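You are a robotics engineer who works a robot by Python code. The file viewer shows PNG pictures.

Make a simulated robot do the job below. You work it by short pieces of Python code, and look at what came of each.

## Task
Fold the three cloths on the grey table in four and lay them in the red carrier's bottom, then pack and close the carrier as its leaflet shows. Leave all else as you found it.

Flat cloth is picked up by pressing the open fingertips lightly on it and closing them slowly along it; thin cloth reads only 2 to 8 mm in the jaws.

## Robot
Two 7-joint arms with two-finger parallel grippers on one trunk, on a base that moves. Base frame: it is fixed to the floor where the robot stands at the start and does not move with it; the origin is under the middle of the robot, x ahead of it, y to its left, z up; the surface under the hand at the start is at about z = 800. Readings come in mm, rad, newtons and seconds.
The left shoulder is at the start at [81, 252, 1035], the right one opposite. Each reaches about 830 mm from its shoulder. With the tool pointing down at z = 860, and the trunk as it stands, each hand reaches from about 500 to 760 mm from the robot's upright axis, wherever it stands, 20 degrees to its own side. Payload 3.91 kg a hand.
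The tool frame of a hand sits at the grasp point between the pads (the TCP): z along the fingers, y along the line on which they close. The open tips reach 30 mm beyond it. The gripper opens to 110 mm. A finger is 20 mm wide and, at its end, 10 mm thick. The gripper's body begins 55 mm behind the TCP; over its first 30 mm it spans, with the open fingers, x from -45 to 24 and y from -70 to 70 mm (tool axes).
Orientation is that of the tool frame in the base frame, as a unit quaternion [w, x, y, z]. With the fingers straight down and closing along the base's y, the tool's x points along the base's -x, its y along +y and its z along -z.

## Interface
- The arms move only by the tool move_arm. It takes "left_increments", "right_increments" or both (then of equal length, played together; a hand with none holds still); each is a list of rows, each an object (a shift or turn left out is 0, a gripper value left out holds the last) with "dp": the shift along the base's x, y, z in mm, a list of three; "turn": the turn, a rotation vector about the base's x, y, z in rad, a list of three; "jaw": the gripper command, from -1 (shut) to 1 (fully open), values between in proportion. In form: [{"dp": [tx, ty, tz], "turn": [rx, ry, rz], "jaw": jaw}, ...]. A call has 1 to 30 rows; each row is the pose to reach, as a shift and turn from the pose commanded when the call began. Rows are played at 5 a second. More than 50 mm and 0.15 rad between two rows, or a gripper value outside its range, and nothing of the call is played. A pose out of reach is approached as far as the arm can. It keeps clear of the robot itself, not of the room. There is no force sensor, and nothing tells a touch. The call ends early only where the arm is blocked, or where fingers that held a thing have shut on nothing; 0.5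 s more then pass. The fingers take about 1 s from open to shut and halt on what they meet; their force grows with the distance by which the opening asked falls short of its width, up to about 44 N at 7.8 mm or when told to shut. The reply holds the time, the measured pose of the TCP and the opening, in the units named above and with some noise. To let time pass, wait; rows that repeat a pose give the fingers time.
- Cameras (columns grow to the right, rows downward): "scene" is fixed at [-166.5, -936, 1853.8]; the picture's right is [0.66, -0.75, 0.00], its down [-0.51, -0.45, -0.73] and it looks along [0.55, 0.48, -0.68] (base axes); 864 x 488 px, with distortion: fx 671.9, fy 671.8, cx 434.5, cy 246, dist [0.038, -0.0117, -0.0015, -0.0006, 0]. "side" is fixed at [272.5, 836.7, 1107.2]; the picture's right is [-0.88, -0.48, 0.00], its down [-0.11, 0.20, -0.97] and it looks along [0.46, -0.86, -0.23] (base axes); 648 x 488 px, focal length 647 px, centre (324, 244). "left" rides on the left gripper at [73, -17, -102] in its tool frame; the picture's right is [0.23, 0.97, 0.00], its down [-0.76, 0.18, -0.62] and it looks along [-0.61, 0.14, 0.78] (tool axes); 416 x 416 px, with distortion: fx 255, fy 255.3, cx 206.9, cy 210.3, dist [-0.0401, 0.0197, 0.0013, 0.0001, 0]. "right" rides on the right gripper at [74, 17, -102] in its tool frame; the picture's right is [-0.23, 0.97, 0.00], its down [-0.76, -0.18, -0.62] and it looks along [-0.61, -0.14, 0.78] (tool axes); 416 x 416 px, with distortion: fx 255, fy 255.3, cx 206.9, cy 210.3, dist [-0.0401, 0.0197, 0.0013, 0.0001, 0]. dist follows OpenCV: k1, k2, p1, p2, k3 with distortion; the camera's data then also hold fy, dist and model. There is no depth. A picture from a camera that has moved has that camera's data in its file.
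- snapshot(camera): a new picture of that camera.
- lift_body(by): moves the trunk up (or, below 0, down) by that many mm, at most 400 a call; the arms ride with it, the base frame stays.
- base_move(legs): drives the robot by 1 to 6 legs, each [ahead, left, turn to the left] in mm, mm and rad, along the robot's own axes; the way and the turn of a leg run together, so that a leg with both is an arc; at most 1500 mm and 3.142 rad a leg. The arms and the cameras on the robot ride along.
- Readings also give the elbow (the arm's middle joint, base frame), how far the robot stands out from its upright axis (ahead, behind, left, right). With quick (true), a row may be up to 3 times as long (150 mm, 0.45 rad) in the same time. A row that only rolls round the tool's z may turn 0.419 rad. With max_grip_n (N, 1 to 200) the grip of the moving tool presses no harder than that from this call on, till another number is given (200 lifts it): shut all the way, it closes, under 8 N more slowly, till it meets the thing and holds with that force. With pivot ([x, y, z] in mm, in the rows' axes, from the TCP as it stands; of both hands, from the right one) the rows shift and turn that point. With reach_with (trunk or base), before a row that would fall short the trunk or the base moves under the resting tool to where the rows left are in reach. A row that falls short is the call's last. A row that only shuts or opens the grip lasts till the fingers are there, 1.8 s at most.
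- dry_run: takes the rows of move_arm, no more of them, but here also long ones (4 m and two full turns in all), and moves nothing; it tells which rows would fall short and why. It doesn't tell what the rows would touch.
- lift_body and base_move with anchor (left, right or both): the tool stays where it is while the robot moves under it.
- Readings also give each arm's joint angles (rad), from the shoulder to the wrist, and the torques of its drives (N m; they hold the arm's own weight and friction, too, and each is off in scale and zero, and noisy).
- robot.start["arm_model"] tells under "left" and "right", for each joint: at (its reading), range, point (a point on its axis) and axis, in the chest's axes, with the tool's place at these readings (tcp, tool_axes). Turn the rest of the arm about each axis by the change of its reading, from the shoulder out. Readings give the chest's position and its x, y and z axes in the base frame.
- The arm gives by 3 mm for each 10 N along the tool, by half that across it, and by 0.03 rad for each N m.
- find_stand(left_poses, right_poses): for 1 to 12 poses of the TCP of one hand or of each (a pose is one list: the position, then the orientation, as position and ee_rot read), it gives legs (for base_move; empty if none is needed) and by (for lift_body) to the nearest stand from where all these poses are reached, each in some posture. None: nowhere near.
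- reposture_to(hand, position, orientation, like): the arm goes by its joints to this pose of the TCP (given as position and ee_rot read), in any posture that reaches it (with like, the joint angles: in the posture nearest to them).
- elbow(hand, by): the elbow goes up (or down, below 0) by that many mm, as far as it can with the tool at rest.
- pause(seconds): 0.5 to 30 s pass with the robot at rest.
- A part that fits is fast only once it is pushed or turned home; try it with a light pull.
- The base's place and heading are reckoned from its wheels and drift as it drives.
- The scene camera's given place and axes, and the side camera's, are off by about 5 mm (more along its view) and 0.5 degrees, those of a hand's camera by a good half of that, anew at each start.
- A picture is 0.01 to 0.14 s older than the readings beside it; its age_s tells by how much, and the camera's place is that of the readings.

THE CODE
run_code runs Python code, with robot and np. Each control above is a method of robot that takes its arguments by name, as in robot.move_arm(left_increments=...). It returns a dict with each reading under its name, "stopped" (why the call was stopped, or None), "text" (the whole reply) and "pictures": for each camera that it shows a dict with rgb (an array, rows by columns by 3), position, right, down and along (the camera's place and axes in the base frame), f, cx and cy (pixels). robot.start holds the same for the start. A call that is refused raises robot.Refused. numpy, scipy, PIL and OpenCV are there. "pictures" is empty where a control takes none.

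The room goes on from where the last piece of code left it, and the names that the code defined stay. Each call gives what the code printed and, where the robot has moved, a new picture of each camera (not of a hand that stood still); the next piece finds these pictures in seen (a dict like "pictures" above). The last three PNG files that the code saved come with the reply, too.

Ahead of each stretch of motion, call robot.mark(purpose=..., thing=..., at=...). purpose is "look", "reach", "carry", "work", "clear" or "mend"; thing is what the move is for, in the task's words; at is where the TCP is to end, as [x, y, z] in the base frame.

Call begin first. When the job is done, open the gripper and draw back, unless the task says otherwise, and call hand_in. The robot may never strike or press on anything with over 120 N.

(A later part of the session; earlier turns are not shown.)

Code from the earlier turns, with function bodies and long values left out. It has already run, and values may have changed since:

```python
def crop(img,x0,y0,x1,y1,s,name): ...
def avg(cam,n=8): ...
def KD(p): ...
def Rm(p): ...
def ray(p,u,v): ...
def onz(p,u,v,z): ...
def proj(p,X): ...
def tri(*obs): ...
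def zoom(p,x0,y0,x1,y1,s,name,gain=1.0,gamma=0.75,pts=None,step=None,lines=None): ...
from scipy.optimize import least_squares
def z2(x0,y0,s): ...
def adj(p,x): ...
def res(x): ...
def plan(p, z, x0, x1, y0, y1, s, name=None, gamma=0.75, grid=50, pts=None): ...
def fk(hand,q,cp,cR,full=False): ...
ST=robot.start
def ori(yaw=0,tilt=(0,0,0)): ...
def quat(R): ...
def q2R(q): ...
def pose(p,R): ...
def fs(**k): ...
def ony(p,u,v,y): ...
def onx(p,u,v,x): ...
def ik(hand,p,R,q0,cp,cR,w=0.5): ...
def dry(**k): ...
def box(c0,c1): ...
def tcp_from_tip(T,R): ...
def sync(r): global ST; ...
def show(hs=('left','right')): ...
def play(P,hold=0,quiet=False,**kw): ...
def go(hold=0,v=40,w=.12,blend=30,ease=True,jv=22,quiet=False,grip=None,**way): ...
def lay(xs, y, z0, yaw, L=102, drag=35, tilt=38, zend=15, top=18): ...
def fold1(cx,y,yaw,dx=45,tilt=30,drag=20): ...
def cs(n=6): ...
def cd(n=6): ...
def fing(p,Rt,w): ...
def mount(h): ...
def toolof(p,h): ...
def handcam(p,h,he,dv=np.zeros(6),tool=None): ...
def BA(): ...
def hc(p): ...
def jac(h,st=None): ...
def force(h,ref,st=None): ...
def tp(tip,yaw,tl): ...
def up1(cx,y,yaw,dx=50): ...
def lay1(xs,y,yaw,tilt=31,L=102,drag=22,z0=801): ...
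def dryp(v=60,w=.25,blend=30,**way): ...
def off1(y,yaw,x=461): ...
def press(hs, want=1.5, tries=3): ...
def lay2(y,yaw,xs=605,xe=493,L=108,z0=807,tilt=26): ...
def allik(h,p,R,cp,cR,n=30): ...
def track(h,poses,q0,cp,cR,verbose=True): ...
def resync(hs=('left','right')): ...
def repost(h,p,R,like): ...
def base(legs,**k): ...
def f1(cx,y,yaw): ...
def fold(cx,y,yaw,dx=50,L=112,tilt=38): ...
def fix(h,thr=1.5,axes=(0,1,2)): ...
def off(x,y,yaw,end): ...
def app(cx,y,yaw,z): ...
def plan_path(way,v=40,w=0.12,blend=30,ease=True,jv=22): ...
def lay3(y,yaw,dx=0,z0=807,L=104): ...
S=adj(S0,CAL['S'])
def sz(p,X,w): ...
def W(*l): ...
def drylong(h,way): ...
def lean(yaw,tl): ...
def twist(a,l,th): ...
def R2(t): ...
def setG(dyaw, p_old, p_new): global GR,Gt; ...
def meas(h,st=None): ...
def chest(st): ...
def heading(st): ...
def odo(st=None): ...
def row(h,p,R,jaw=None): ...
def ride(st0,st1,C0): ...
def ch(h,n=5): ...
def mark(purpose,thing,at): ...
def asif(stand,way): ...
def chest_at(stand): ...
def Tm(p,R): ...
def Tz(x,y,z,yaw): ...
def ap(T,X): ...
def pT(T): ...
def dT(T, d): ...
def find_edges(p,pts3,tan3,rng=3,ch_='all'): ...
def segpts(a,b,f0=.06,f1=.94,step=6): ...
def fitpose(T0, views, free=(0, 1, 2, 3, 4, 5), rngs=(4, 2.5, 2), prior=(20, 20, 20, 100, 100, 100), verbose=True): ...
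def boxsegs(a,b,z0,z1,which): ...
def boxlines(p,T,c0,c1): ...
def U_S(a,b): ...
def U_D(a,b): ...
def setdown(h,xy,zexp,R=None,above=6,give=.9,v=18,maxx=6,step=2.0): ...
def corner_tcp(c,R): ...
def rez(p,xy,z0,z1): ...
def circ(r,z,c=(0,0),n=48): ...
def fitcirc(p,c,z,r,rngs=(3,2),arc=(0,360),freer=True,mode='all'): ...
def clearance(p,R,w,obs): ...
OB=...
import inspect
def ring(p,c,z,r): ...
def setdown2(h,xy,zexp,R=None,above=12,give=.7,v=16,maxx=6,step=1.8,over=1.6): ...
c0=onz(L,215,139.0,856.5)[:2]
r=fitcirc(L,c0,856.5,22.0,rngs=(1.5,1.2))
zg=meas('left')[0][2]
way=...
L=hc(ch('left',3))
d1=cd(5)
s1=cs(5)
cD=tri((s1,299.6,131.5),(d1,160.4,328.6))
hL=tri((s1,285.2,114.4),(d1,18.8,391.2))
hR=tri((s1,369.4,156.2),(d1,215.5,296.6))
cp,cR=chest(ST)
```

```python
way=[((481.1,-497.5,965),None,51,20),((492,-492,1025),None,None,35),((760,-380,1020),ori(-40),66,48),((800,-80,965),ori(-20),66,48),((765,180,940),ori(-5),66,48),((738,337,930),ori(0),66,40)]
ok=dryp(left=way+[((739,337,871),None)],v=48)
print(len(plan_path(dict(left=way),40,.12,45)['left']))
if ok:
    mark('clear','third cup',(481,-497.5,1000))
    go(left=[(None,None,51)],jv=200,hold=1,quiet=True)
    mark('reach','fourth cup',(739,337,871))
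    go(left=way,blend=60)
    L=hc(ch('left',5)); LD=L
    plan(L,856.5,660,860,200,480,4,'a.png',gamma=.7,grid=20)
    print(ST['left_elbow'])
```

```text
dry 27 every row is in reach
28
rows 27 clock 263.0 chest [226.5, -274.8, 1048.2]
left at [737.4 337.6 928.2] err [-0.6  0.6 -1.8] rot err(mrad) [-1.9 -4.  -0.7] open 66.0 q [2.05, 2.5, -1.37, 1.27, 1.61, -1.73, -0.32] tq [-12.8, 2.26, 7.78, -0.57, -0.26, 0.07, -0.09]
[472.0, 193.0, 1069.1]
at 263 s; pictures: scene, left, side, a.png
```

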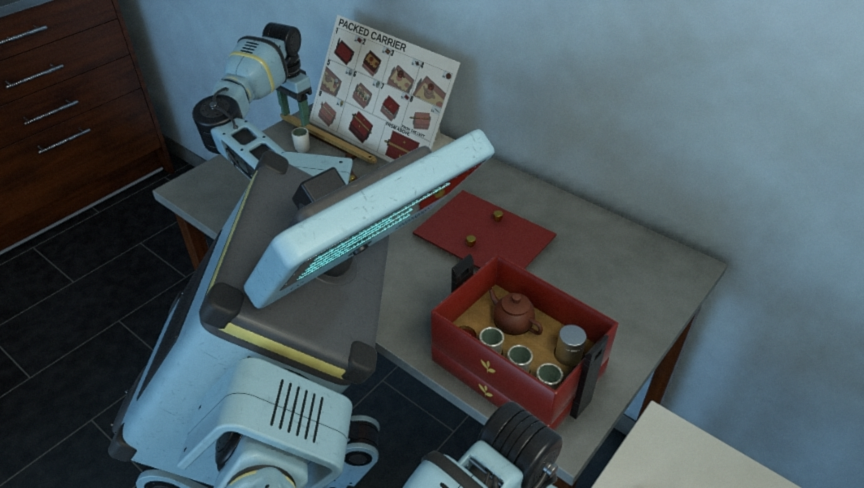

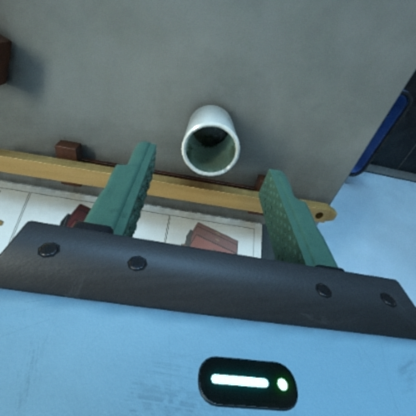

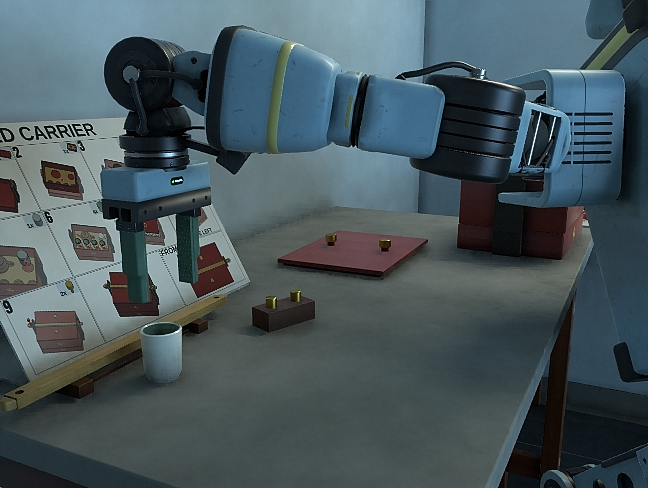

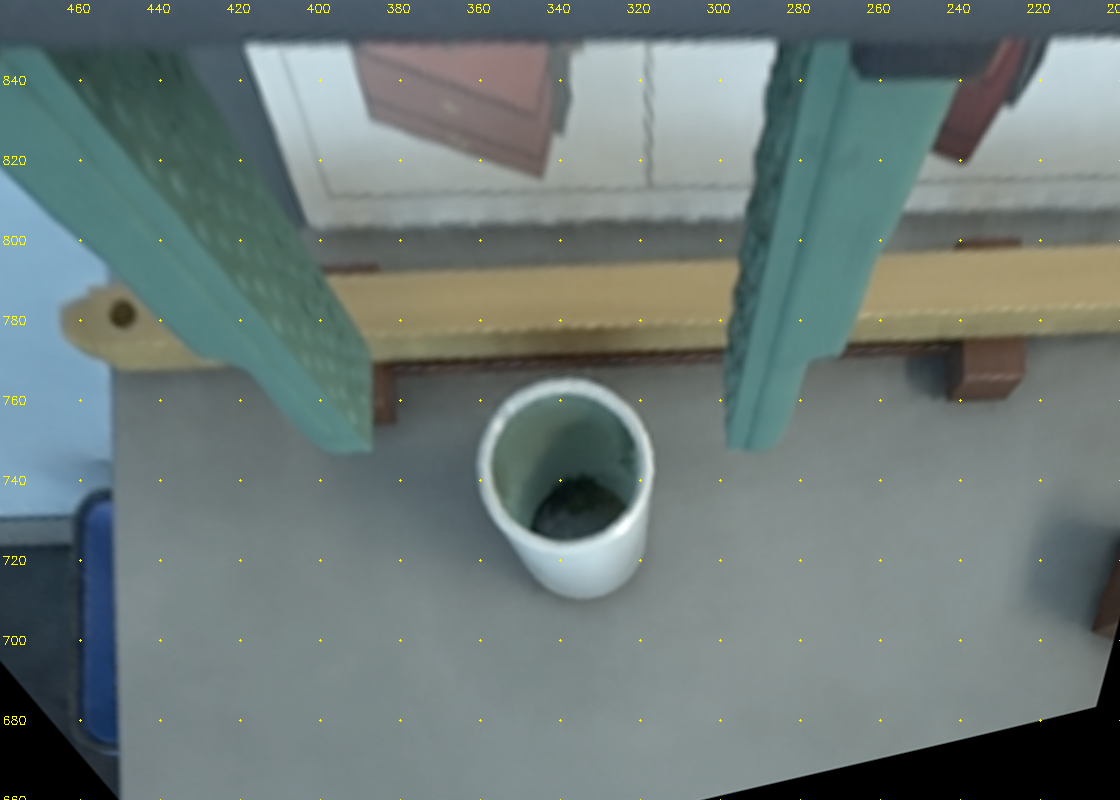

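```python
r=fitcirc(L,(743.7,338.5),856.5,22.0,rngs=(1.5,1.2)); print(r)
plan(L,828,760,860,160,500,3.5,'a.png',gamma=.7,grid=20)
ob=dict(OB); ob['c2']=(480.7,-497.5,22.2,913)
for y in (-90,-100,-110,-120,-125,-130,-135,-45,-50,-55,-60): print(y,clearance(np.array([481,-436,927.]),ori(y),51,ob))
cp,cR=chest(ST)
for P_,y in [((481,-436,927),-125),((481,-436,1035),-125),((481,-436,927),-90),((481,-436,1035),-90),((700,-380,1035),-80)]:
    q,e1,e2=ik('left',np.array(P_,float),ori(y),[2.5,.4,-1.6,2,1.9,-1.6,0.5],cp,cR); print(P_,y,q.round(2),round(e1,1),round(e2,3), fk('left',q,cp,cR,True)[2][3])
```

```text
(array([743.3, 338.7]), 21.99, 59, 0.08)
-90 {'front': (1.0, 7)}
-100 {'front': (0.0, 7)}
-110 {'front': (0.1, 7), 'left': (12.4, 7)}
-120 {'front': (1.6, 7), 'left': (6.6, 7)}
-125 {'front': (2.8, 7), 'left': (4.0, 7)}
-130 {'front': (4.3, 7), 'left': (1.7, 7)}
-135 {'front': (6.1, 7), 'left': (0.0, 7), 'c2': (12.4, 4)}
-45 {'upL': (0.0, 0), 'front': (6.1, 7), 'left': (0.0, 6), 'c2': (12.1, 5)}
-50 {'upL': (0.0, 0), 'front': (4.3, 7), 'left': (1.7, 6)}
-55 {'upL': (0.0, 0), 'front': (2.8, 7), 'left': (4.0, 6)}
-60 {'upL': (0.0, 0), 'front': (1.6, 7), 'left': (6.6, 6)}
(481, -436, 927) -125 [ 2.5  0.5 -1.6  2.2  1.9 -1.5  0.4] 0.0 0.0 [ 730.6 -254.6 1123.8]
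(481, -436, 1035) -125 [ 2.6  0.5 -1.4  2.1  2.1 -1.7  0.4] 0.0 0.0 [ 716.4 -243.1 1173.6]
(481, -436, 927) -90 [ 2.5  0.5 -1.6  2.2  1.9 -1.5  1. ] 0.0 0.0 [ 727.2 -251.2 1139.2]
(481, -436, 1035) -90 [ 2.7  0.5 -1.5  2.1  2.1 -1.6  0.9] 0.0 0.0 [ 709.8 -230.9 1195.7]
(700, -380, 1035) -80 [ 2.6  1.  -1.6  1.9  2.  -1.9  0.5] 0.0 0.0 [ 758.1  -92.  1130.4]
at 263 s; pictures: a.png
```

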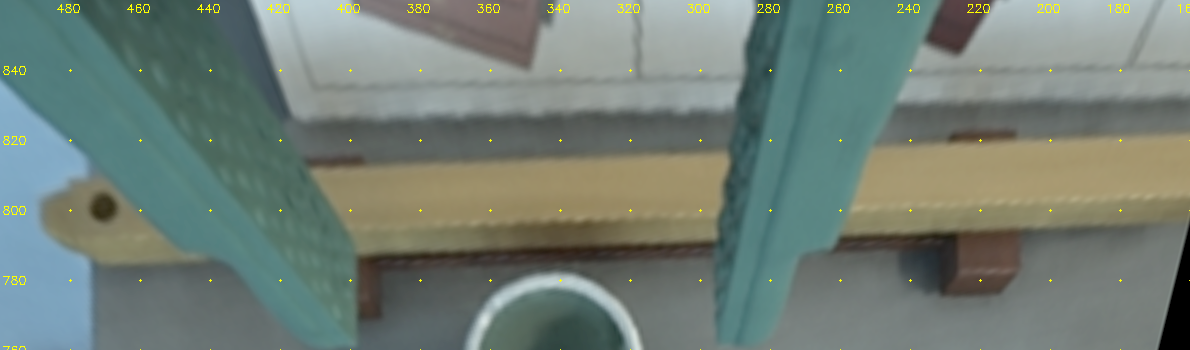

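```python
go(left=[((742.8,338.3,905),None,66),((743.5,338.3,872),None,62)],v=25,quiet=True)
go(left=[(None,None,0)],jv=200,grip=16,hold=1)
zg=meas('left')[0][2]
way=[((742,334,935),None,None,25),((770,150,965),ori(-15),None,45),((805,-90,985),ori(-50),None,45),((740,-380,1040),ori(-90),None,45),((570,-470,1050),ori(-118),None,40),((481.1,-436.3,1040),ori(-125),None,35),((481.1,-436.3,985),ori(-125),None,25)]
if 40<ST['left_gripper_width']<46:
    ok=dryp(left=way+[((481.1,-436.3,926),None)],v=48,blend=45); print(len(plan_path(dict(left=way),40,.12,45)['left']))
    P_=plan_path(dict(left=way),40,.12,45)['left']; print([tuple(np.round(p[0]).astype(int).tolist()) for p in P_[-12:]])
```

```text
rows 2 clock 266.4 chest [226.9, -275.1, 1046.3]
left at [743.6 338.5 869.8] err [ 0.1  0.2 -2.2] rot err(mrad) [ 2.1 -4.   1.3] open 42.5 q [2.16, 2.49, -1.49, 1.28, 1.55, -1.64, -0.31] tq [-12.21, 0.27, 8.13, -0.65, -0.17, 0.04, -0.09]
dry 30 left hand would fall short: row 26, 27, 28, 29, 30 (row 26: joint 2 at its end (1 is at the shoulder); short by 23.0 mm and 0.035 rad; another posture of the arm reaches the last pose; with reach_with the robot looks for a place from which the rows are in reach)
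{'left': [(743, 337, 897), (743, 333, 921), (746, 311, 937), (752, 270, 945), (758, 227, 952), (765, 183, 960), (772, 139, 965), (778, 95, 970), (784, 51, 973), (791, 7, 977), (797, -37, 981), (801, -81, 985), (797, -124, 992), (788, -167, 1000), (778, -210, 1008), (768, -253, 1016), (759, -296, 1024), (749, -339, 1032), (733, -375, 1039), (703, -399, 1042), (668, -418, 1044), (633, -437, 1046), (598, -454, 1048), (564, -462, 1048), (531, -455, 1046), (501, -444, 1041), (484, -437, 1027), (481, -436, 1004), (481, -436, 972), (481, -436, 926)]}
30
[(745, -353, 1035), (724, -385, 1040), (692, -406, 1043), (657, -424, 1045), (622, -442, 1047), (588, -458, 1048), (554, -461, 1048), (522, -452, 1045), (495, -441, 1038), (482, -437, 1021), (481, -436, 997), (481, -436, 985)]
at 266 s; pictures: scene, left, side
```

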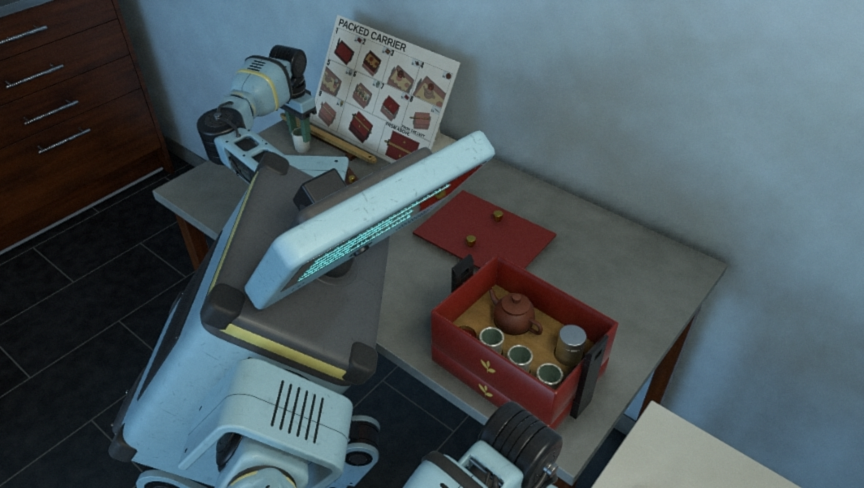

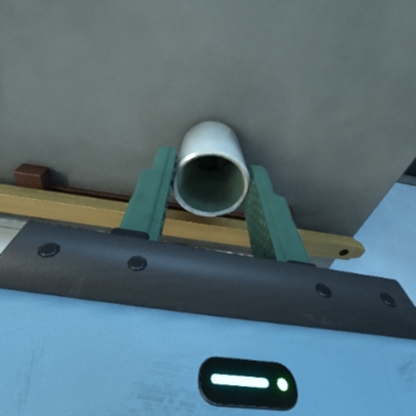

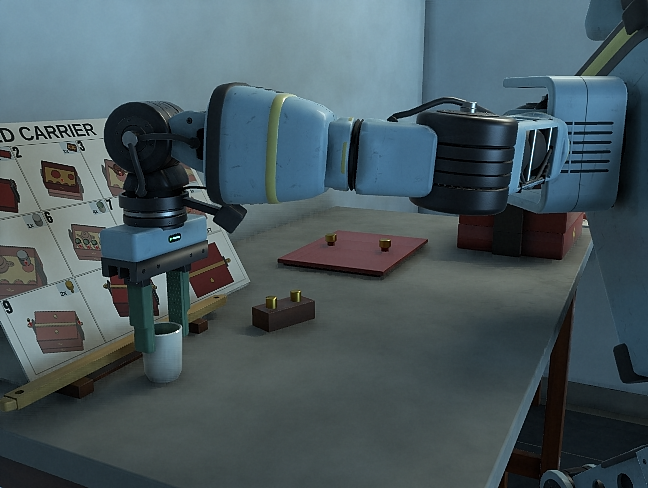

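```python
def tryway(way,last=None,h='left',v=48,blend=45):
    P=plan_path({h:way+([last] if last else [])},v,.25,blend,False,1e3)[h]; n=len(P); idx=np.unique(np.linspace(0,n-1,min(n,30)).round().astype(int))
    r=robot.dry_run(**{h+'_increments':[row(h,*P[i][:2]) for i in idx]}); t=r['text']; ok='every row is in reach' in t
    if not ok:
        import re; m=re.search(r'row (\d+)',t); k=int(m.group(1))-1 if m else 0
        print('NO',np.round(P[idx[k]][0]),t[:230])
    else: print('ok')
    return ok
end=lambda y:[((481.1,-436.3,1035),ori(y),None,35),((481.1,-436.3,985),ori(y),None,25)]
W={}
W['a']=[((742,334,915),None,None,25),((790,150,930),ori(-15),None,45),((850,-90,940),ori(-45),None,45),((760,-380,1030),ori(-80),None,45),((570,-470,1038),ori(-115),None,40)]+end(-125)
W['b']=[((742,334,915),None,None,25),((790,150,930),ori(-15),None,45),((850,-90,940),ori(-45),None,45),((760,-420,1030),ori(-80),None,45),((540,-490,1035),ori(-115),None,40)]+end(-125)
W['c']=[((742,334,915),None,None,25),((790,150,930),ori(-15),None,45),((850,-90,940),ori(-45),None,45),((760,-380,1030),ori(-60),None,45),((570,-470,1038),ori(-85),None,40)]+end(-90)
W['d']=[((742,334,915),None,None,25),((790,150,930),ori(-15),None,45),((850,-90,940),ori(-45),None,45),((760,-380,1030),ori(-50),None,45),((570,-470,1038),ori(-55),None,40)]+end(-55)
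for k,w in W.items(): print(k,end=' '); tryway(w,((481.1,-436.3,926),None))
```

```text
a ok
b ok
c ok
d ok
at 266 s; pictures: scene, side
```

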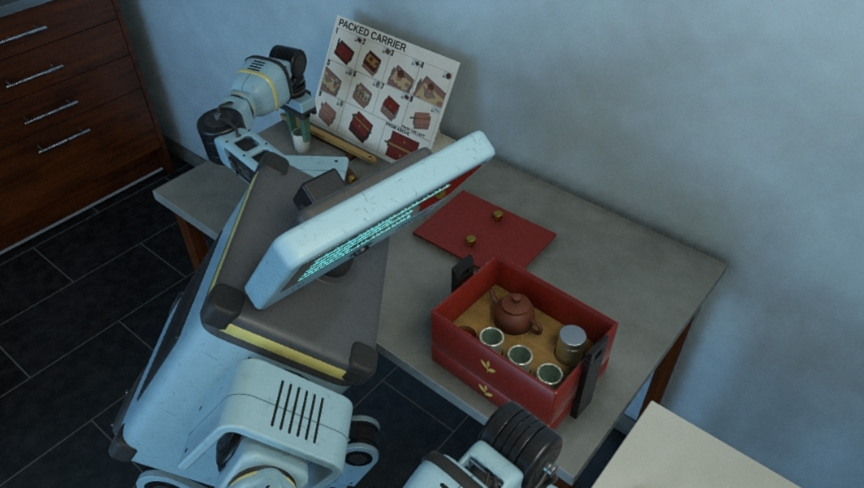

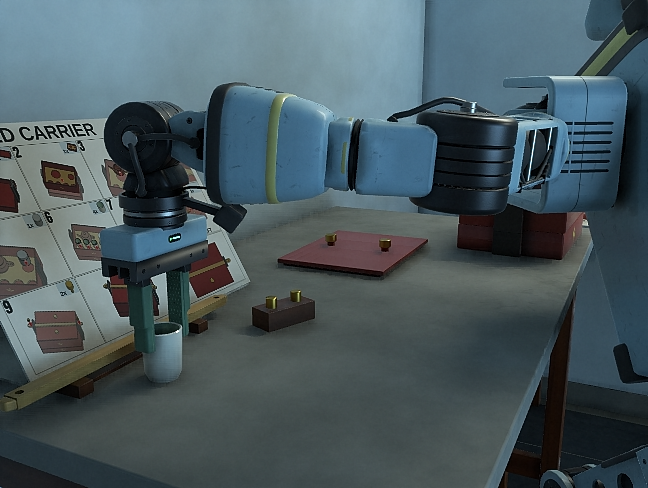

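```python
way=W['a']; P_=plan_path(dict(left=way),40,.13,45)['left']; print(len(P_))
r=robot.dry_run(left_increments=[row('left',*p[:2]) for p in P_[:30]]); print(r['text'])
if 'every row is in reach' in r['text']:
    mark('carry','fourth cup',(481,-436,927))
    go(left=way,blend=45,w=.13)
    L=hc(ch('left',5)); zt=L['tool'][0][2]
    print('cup',fitcirc(L,L['tool'][0][:2],zt-(zg-856.5),21.9,rngs=(2,1.5)),L['tool'][0])
    plan(L,868,430,540,-590,-390,5,'a.png',gamma=.55,grid=10,pts=[(c[0]+22.4*np.cos(a),c[1]+22.4*np.sin(a)) for c in((480.7,-497.5),(480.7,-436.2)) for a in np.arange(0,6.2,np.pi/4)])
    print(ST['left_elbow'])
```

```text
30
every row is in reach
rows 30 clock 272.8 chest [226.6, -275.1, 1047.5]
left at [ 481.  -436.   983.1] err [-0.1  0.3 -1.9] rot err(mrad) [-6.2 -1.1 -0.5] open 42.5 q [2.46, 0.52, -1.4, 2.19, 1.96, -1.67, 0.42] tq [12.56, 0.57, 7.28, -3.55, -0.17, 0.02, -0.17]
cup (array([ 481. , -436.4]), 22.03, 51, 0.08) [ 481.3 -436.3  983.3]
[723.1, -287.0, 1129.9]
at 273 s; pictures: scene, left, side, a.png
```

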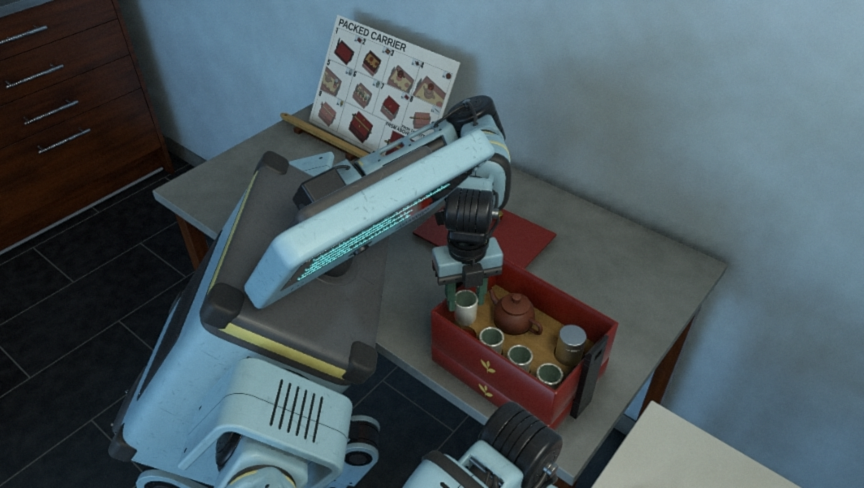

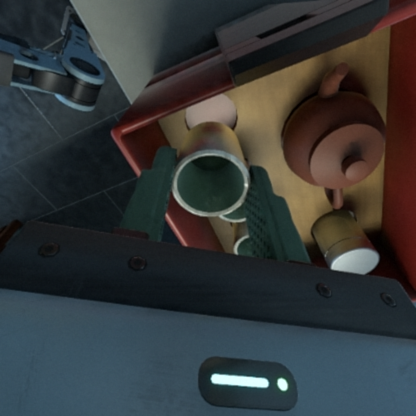

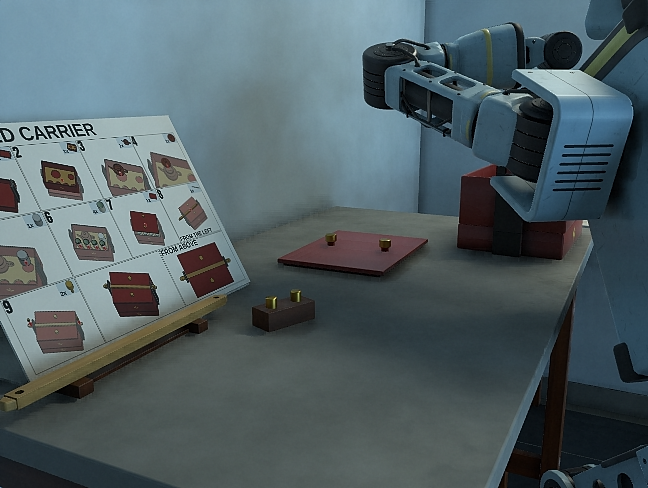

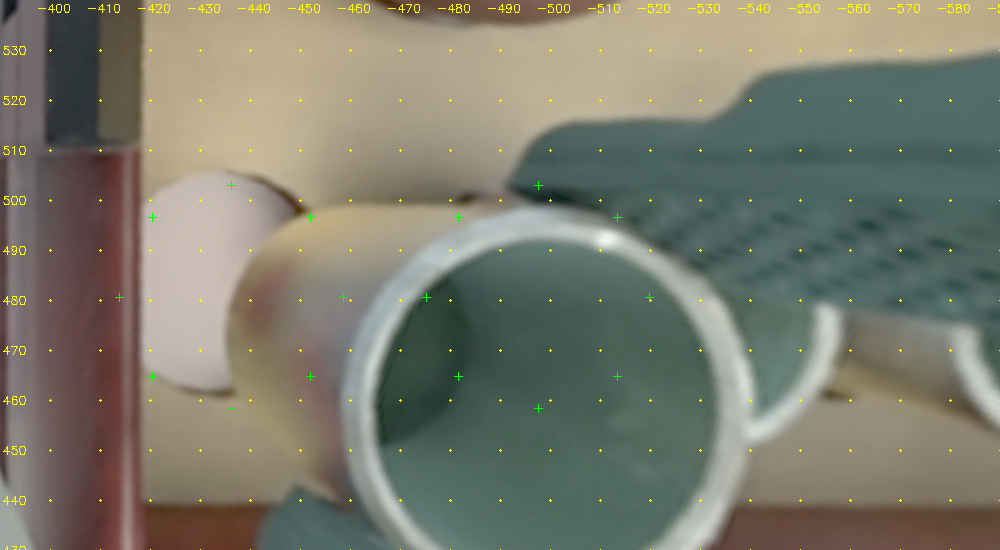

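```python
def fitarcs(p,c,z,r,arcs,rngs=(2.5,1.5),wr=3):
    c=np.array(c,float)
    for rg in rngs:
        a=np.radians(np.concatenate([np.arange(u,v,4.) for u,v in arcs])); P_=np.c_[c[0]+r*np.cos(a),c[1]+r*np.sin(a),np.full(len(a),z)]
        e,n,ok=find_edges(p,P_,np.c_[-np.sin(a),np.cos(a),0*a],rg,'all')
        X=np.array([onz(p,*q,z)[:2] for q in e[ok]])
        s=least_squares(lambda x:np.r_[np.linalg.norm(X-x[:2],axis=1)-x[2],(x[2]-r)*wr],[*c,r],loss='cauchy',f_scale=.3); c=s.x[:2]
    return c,round(float(s.x[2]),2),int(ok.sum()),round(float(np.median(np.abs(s.fun))),2)
print(fitarcs(L,(483.5,-433.8),868,22.3,[(-40,40),(140,190)]))
plan(L,944.4,415,560,-520,-370,6,'a.png',gamma=.55,grid=10)
plan(L,987.5,490,570,-410,-360,10,'b.png',gamma=.45,grid=10)
```

```text
(array([ 483.6, -434.8]), 22.26, 33, 0.18)
at 273 s; pictures: a.png, b.png
```

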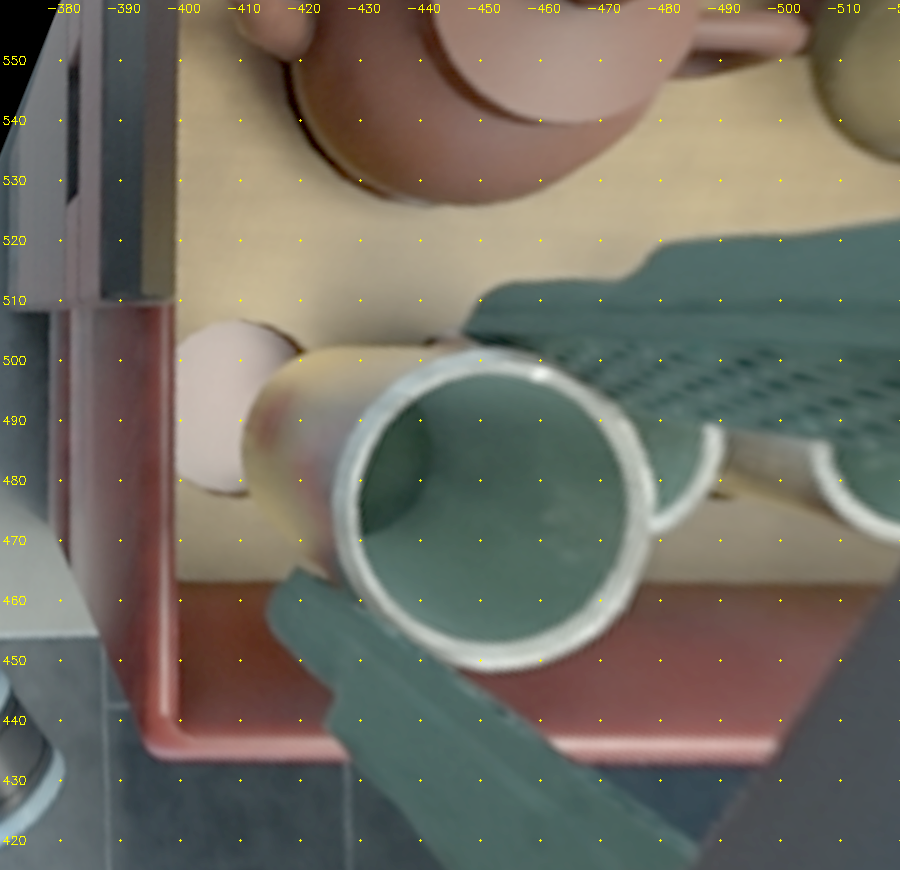

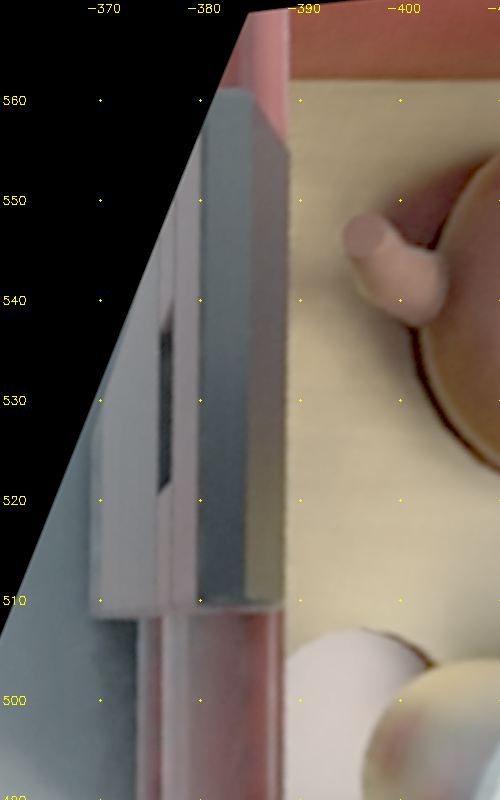

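```python
dz=setdown2('left',(483.4,-434.8),zg+55.6,v=14)
L=hc(ch('left',3)); zt=L['tool'][0][2]
print('cup',fitcirc(L,L['tool'][0][:2],zt-(zg-856.5),21.9,rngs=(2,1.5)),L['tool'][0])
zoom(L,60,0,360,280,3.3,'a.png',gamma=.55,lines=[ring(L,c,868,22.5) for c in((483.6,-434.8),)])
```

```text
z 925.6 err [ 0.1  0.4 -0.1] e0 -1.9
left at [ 483.5 -434.4  925.6] err [ 0.1  0.4 -0.1] rot err(mrad) [-7.2  0.6  1.3] open 42.5 q [2.37, 0.54, -1.5, 2.26, 1.82, -1.59, 0.44] tq [10.93, 0.39, 5.77, -2.08, -0.25, 0.19, -0.13]
cup (array([ 483.8, -434.9]), 21.92, 47, 0.14) [ 483.9 -434.7  925.6]
at 274 s; pictures: scene, left, side, a.png
```

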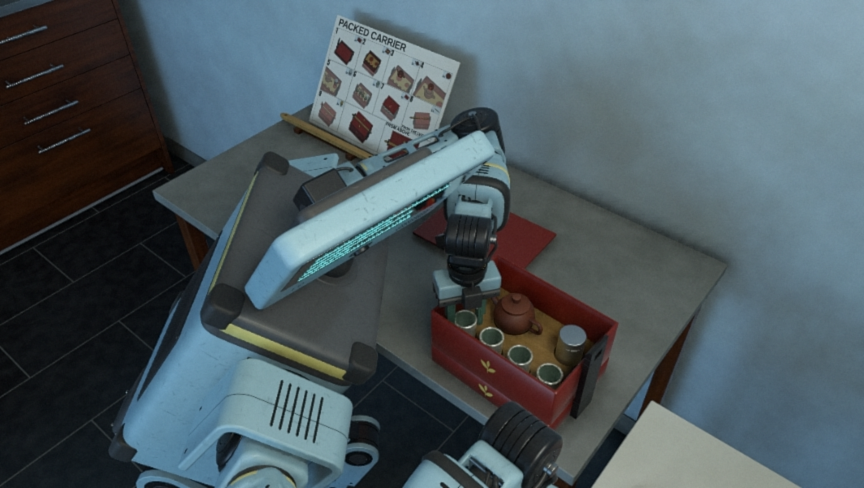

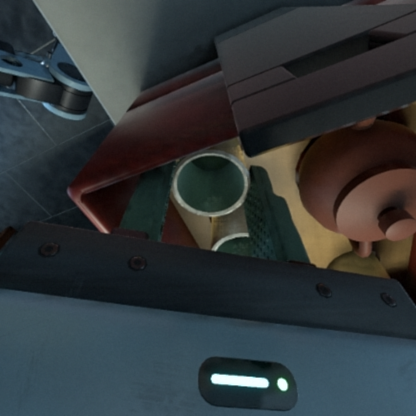

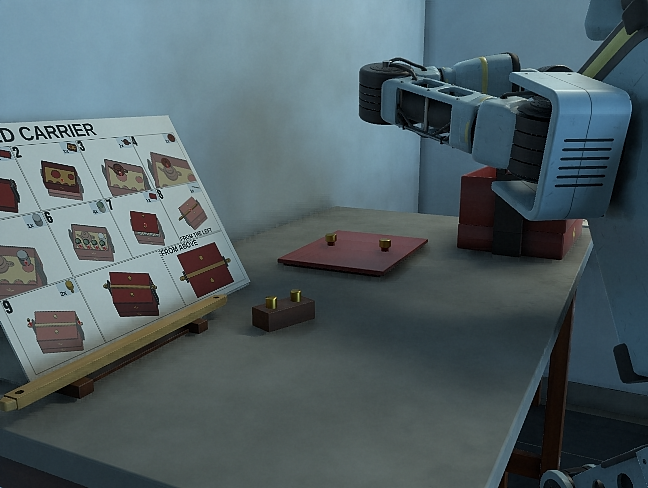

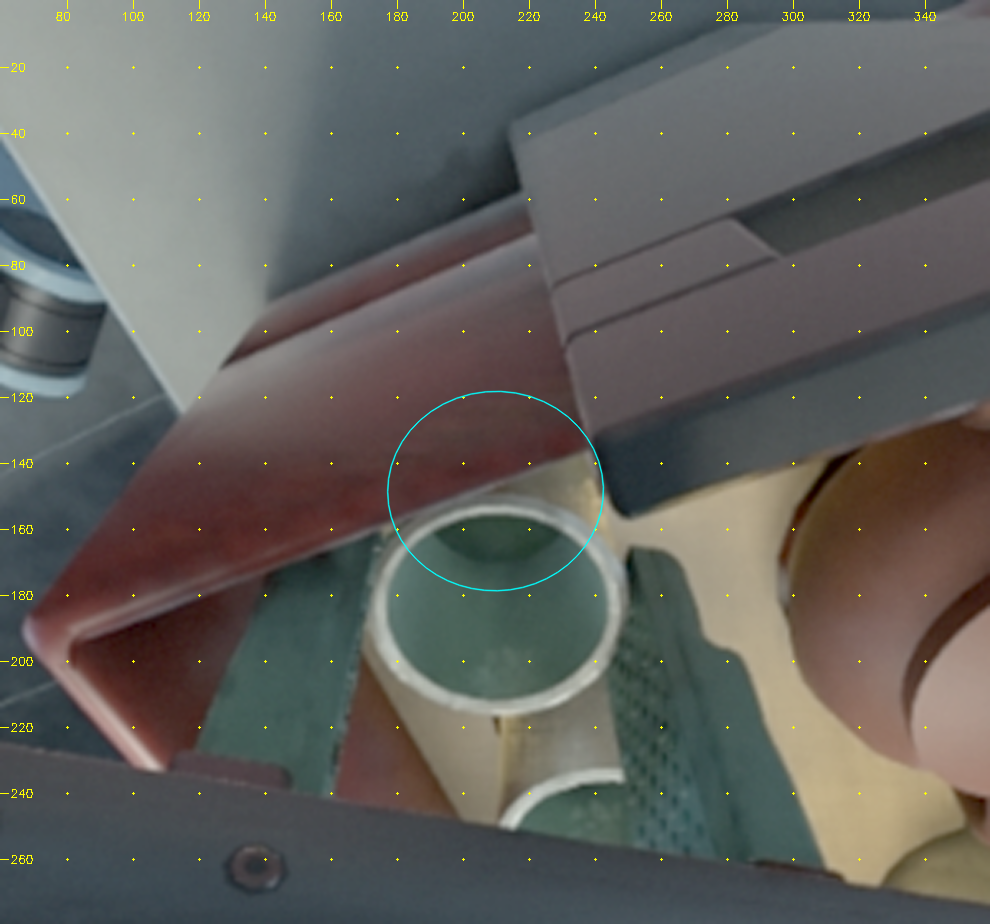

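```python
LU1=L
d1=cd(8)
zoom(d1,270,215,440,290,6,'a.png',gamma=.6)
zoom(S,400,175,570,290,6,'b.png',gamma=.6)
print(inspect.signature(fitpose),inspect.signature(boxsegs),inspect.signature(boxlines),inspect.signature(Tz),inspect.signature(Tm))
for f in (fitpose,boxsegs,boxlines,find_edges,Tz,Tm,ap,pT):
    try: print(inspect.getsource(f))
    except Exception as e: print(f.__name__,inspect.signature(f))
```

```text
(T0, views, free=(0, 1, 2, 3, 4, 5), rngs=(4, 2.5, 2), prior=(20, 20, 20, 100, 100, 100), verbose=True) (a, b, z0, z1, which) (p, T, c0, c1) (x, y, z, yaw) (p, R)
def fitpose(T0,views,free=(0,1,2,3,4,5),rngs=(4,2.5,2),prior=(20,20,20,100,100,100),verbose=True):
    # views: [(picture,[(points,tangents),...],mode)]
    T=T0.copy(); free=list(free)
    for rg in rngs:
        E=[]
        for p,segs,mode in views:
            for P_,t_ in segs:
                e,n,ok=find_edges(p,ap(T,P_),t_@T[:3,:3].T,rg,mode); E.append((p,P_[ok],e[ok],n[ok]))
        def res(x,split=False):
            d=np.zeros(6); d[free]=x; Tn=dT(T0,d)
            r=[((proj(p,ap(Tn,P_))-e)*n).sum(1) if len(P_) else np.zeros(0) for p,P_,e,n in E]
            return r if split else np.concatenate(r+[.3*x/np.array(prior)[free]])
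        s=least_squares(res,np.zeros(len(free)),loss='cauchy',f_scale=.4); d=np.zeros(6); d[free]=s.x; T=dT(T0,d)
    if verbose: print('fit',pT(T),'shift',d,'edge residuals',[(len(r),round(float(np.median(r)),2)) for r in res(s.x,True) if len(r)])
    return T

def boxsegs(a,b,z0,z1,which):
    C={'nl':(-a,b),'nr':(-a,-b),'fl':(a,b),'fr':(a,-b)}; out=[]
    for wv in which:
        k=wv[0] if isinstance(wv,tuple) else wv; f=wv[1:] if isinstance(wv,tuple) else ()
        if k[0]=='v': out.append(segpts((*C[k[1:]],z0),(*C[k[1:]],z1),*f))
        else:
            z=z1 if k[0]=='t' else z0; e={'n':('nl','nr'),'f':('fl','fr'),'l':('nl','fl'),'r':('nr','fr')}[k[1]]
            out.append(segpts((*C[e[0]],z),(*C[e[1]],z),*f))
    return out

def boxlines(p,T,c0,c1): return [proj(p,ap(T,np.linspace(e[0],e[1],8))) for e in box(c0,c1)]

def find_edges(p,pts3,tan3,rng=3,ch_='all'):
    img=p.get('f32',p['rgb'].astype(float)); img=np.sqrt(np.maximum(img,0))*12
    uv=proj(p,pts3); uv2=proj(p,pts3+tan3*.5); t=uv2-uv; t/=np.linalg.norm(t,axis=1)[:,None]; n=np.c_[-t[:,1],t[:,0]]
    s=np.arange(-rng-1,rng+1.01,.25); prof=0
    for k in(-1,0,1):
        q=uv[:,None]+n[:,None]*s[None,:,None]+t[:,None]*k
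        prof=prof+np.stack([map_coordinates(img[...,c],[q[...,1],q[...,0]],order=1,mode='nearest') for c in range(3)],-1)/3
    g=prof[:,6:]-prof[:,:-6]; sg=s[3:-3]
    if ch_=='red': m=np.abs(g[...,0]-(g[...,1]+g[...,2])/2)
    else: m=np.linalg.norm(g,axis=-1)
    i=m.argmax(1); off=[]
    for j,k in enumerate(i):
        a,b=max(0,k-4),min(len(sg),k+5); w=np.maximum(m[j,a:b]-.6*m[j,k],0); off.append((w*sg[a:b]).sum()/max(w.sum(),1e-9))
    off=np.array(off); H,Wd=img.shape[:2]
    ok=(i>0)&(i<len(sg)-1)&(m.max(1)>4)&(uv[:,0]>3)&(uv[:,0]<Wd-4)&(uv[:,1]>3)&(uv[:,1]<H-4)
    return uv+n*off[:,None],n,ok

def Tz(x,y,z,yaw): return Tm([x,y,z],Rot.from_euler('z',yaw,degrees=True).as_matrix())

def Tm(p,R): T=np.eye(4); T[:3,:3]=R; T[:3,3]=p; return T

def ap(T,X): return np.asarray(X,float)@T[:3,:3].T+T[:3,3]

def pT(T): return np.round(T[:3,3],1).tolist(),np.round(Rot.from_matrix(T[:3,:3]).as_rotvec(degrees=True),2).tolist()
at 274 s; pictures: a.png, b.png
```

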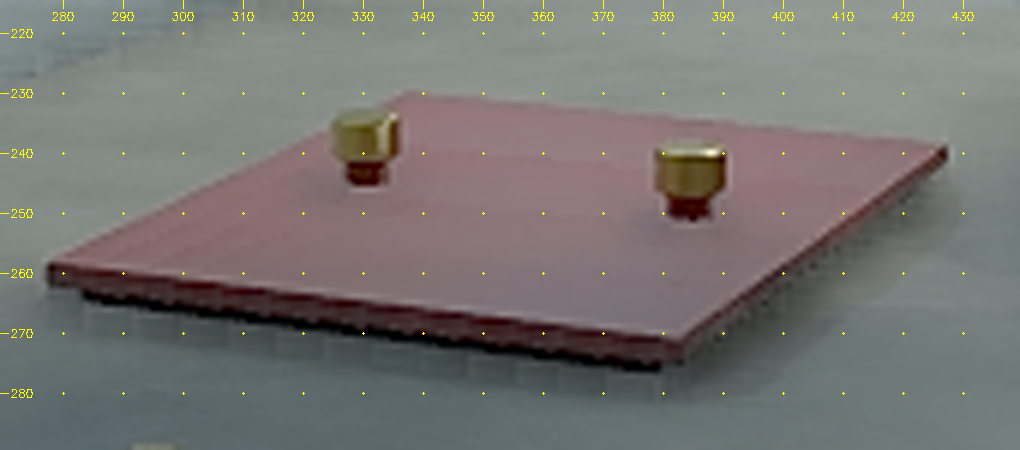

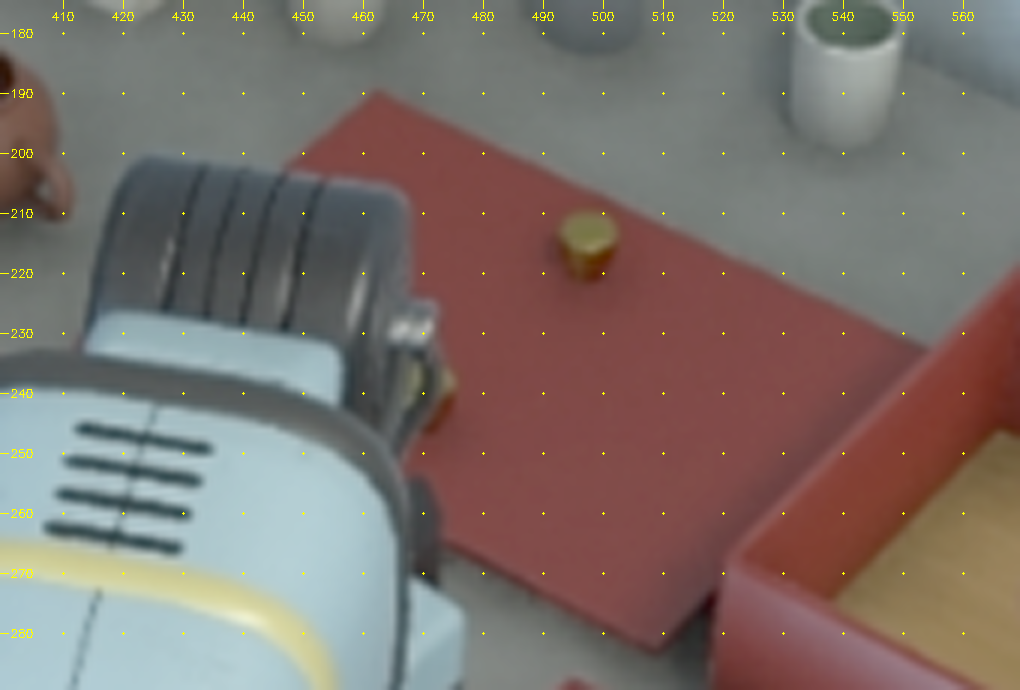

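```python
for n,u,v in [('fl',277.7,258.6),('nl',383,271),('nr',427.3,238.8),('fr',337,229.7)]: print(n,onz(d1,u,v,813.3))
print('fl',tri((d1,277.7,258.6),(S,462.3,189.5)))
print('knob near',onz(d1,384.5,239.3,836),'far',onz(d1,330.3,233.5,836))
way=[((483.4,-434.8,965),None,51,20),((484,-436,1005),None,None,30),((520,-445,1035),ori(-120),None,35),((660,-400,1030),ori(-100),50,42),((736,-256,900),ori(-88),50,40)]
tryway(way+[((736,-256,848),None),((736,-256,900),None),((700,-420,1025),ori(-90)),((481,-527,1030),ori(-90))],((481,-527,985),None))
way2=way[:-1]+[((838,-250,900),ori(-88),50,40)]
tryway(way2+[((838,-250,848),None),((838,-250,900),None),((800,-420,1025),ori(-90)),((584,-527,1030),ori(-90))],((584,-527,985),None))
```

```text
fl [ 871.7 -110.4  813.3]
nl [ 674.2 -123.7  813.3]
nr [ 690.3 -387.7  813.3]
fr [ 891.2 -380.   813.3]
fl (array([ 871.4, -109.1,  814.1]), [0.6, 0.6])
knob near [ 726.1 -250.7  836. ] far [ 838.1 -247.7  836. ]
ok
ok
at 274 s; pictures: scene, side
```

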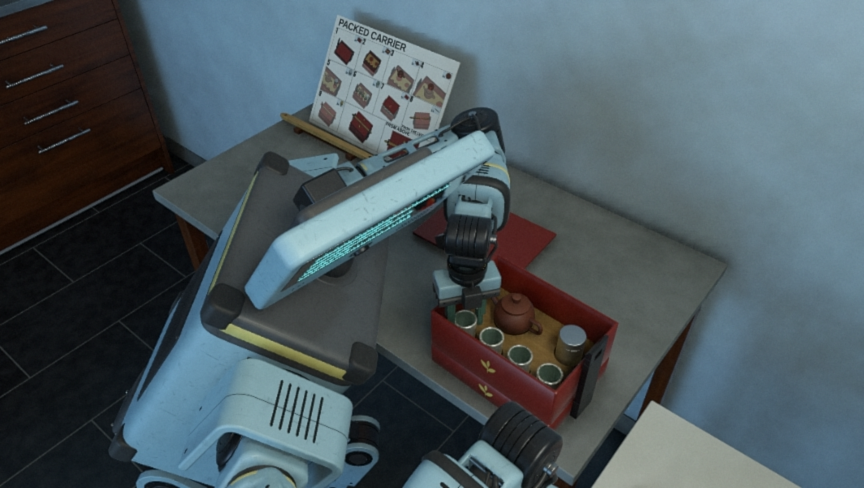

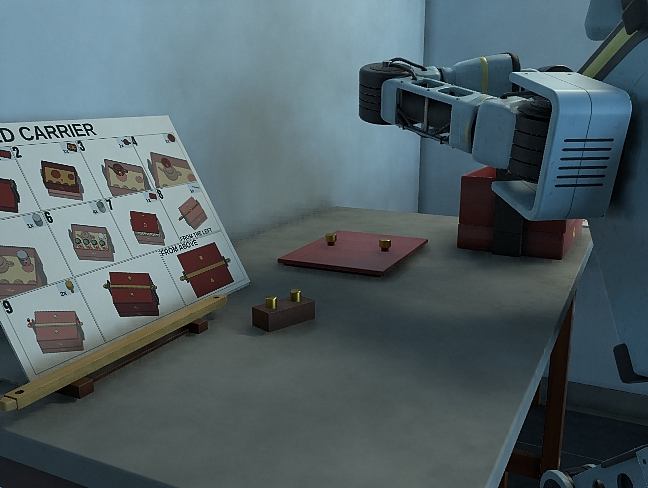

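```python
way=[((483.4,-434.8,965),None,50,20),((484,-437,1008),None,None,30),((525,-450,1035),ori(-120),None,35),((700,-390,1020),ori(-102),50,45),((839,-250,915),ori(-87),50,40)]
P_=plan_path(dict(left=way),40,.12,30)['left']
print(min((clearance(p,R,w,{'upL':OB['upL']}).get('upL',(15,))[0]) for p,R,w in P_))
if tryway(way):
    mark('clear','fourth cup',(484,-436,1008))
    go(left=[(None,None,50)],jv=200,hold=1,quiet=True)
    mark('reach','carrier lid',(839,-250,848))
    go(left=way,blend=30)
    L=hc(ch('left',5)); LL=L
    plan(L,813.3,660,920,-420,-100,3.2,'a.png',gamma=.7,grid=20)
    plan(L,836,800,880,-290,-210,9,'b.png',gamma=.7,grid=10)
    s1=cs(6); zoom(s1,420,240,640,440,4.5,'c.png',gamma=.65)
```

```text
15
ok
rows 16 clock 278.9 chest [226.7, -275.2, 1046.8]
left at [ 839.2 -250.   912.9] err [ 0.2  0.  -2.1] rot err(mrad) [ 1.5 -1.3 -4.6] open 50.3 q [2.29, 1.46, -1.51, 1.88, 1.64, -1.75, -0.2] tq [8.85, -1.84, 8.51, -0.69, -0.23, -0.06, -0.07]
at 279 s; pictures: scene, left, side, a.png, b.png, c.png
```

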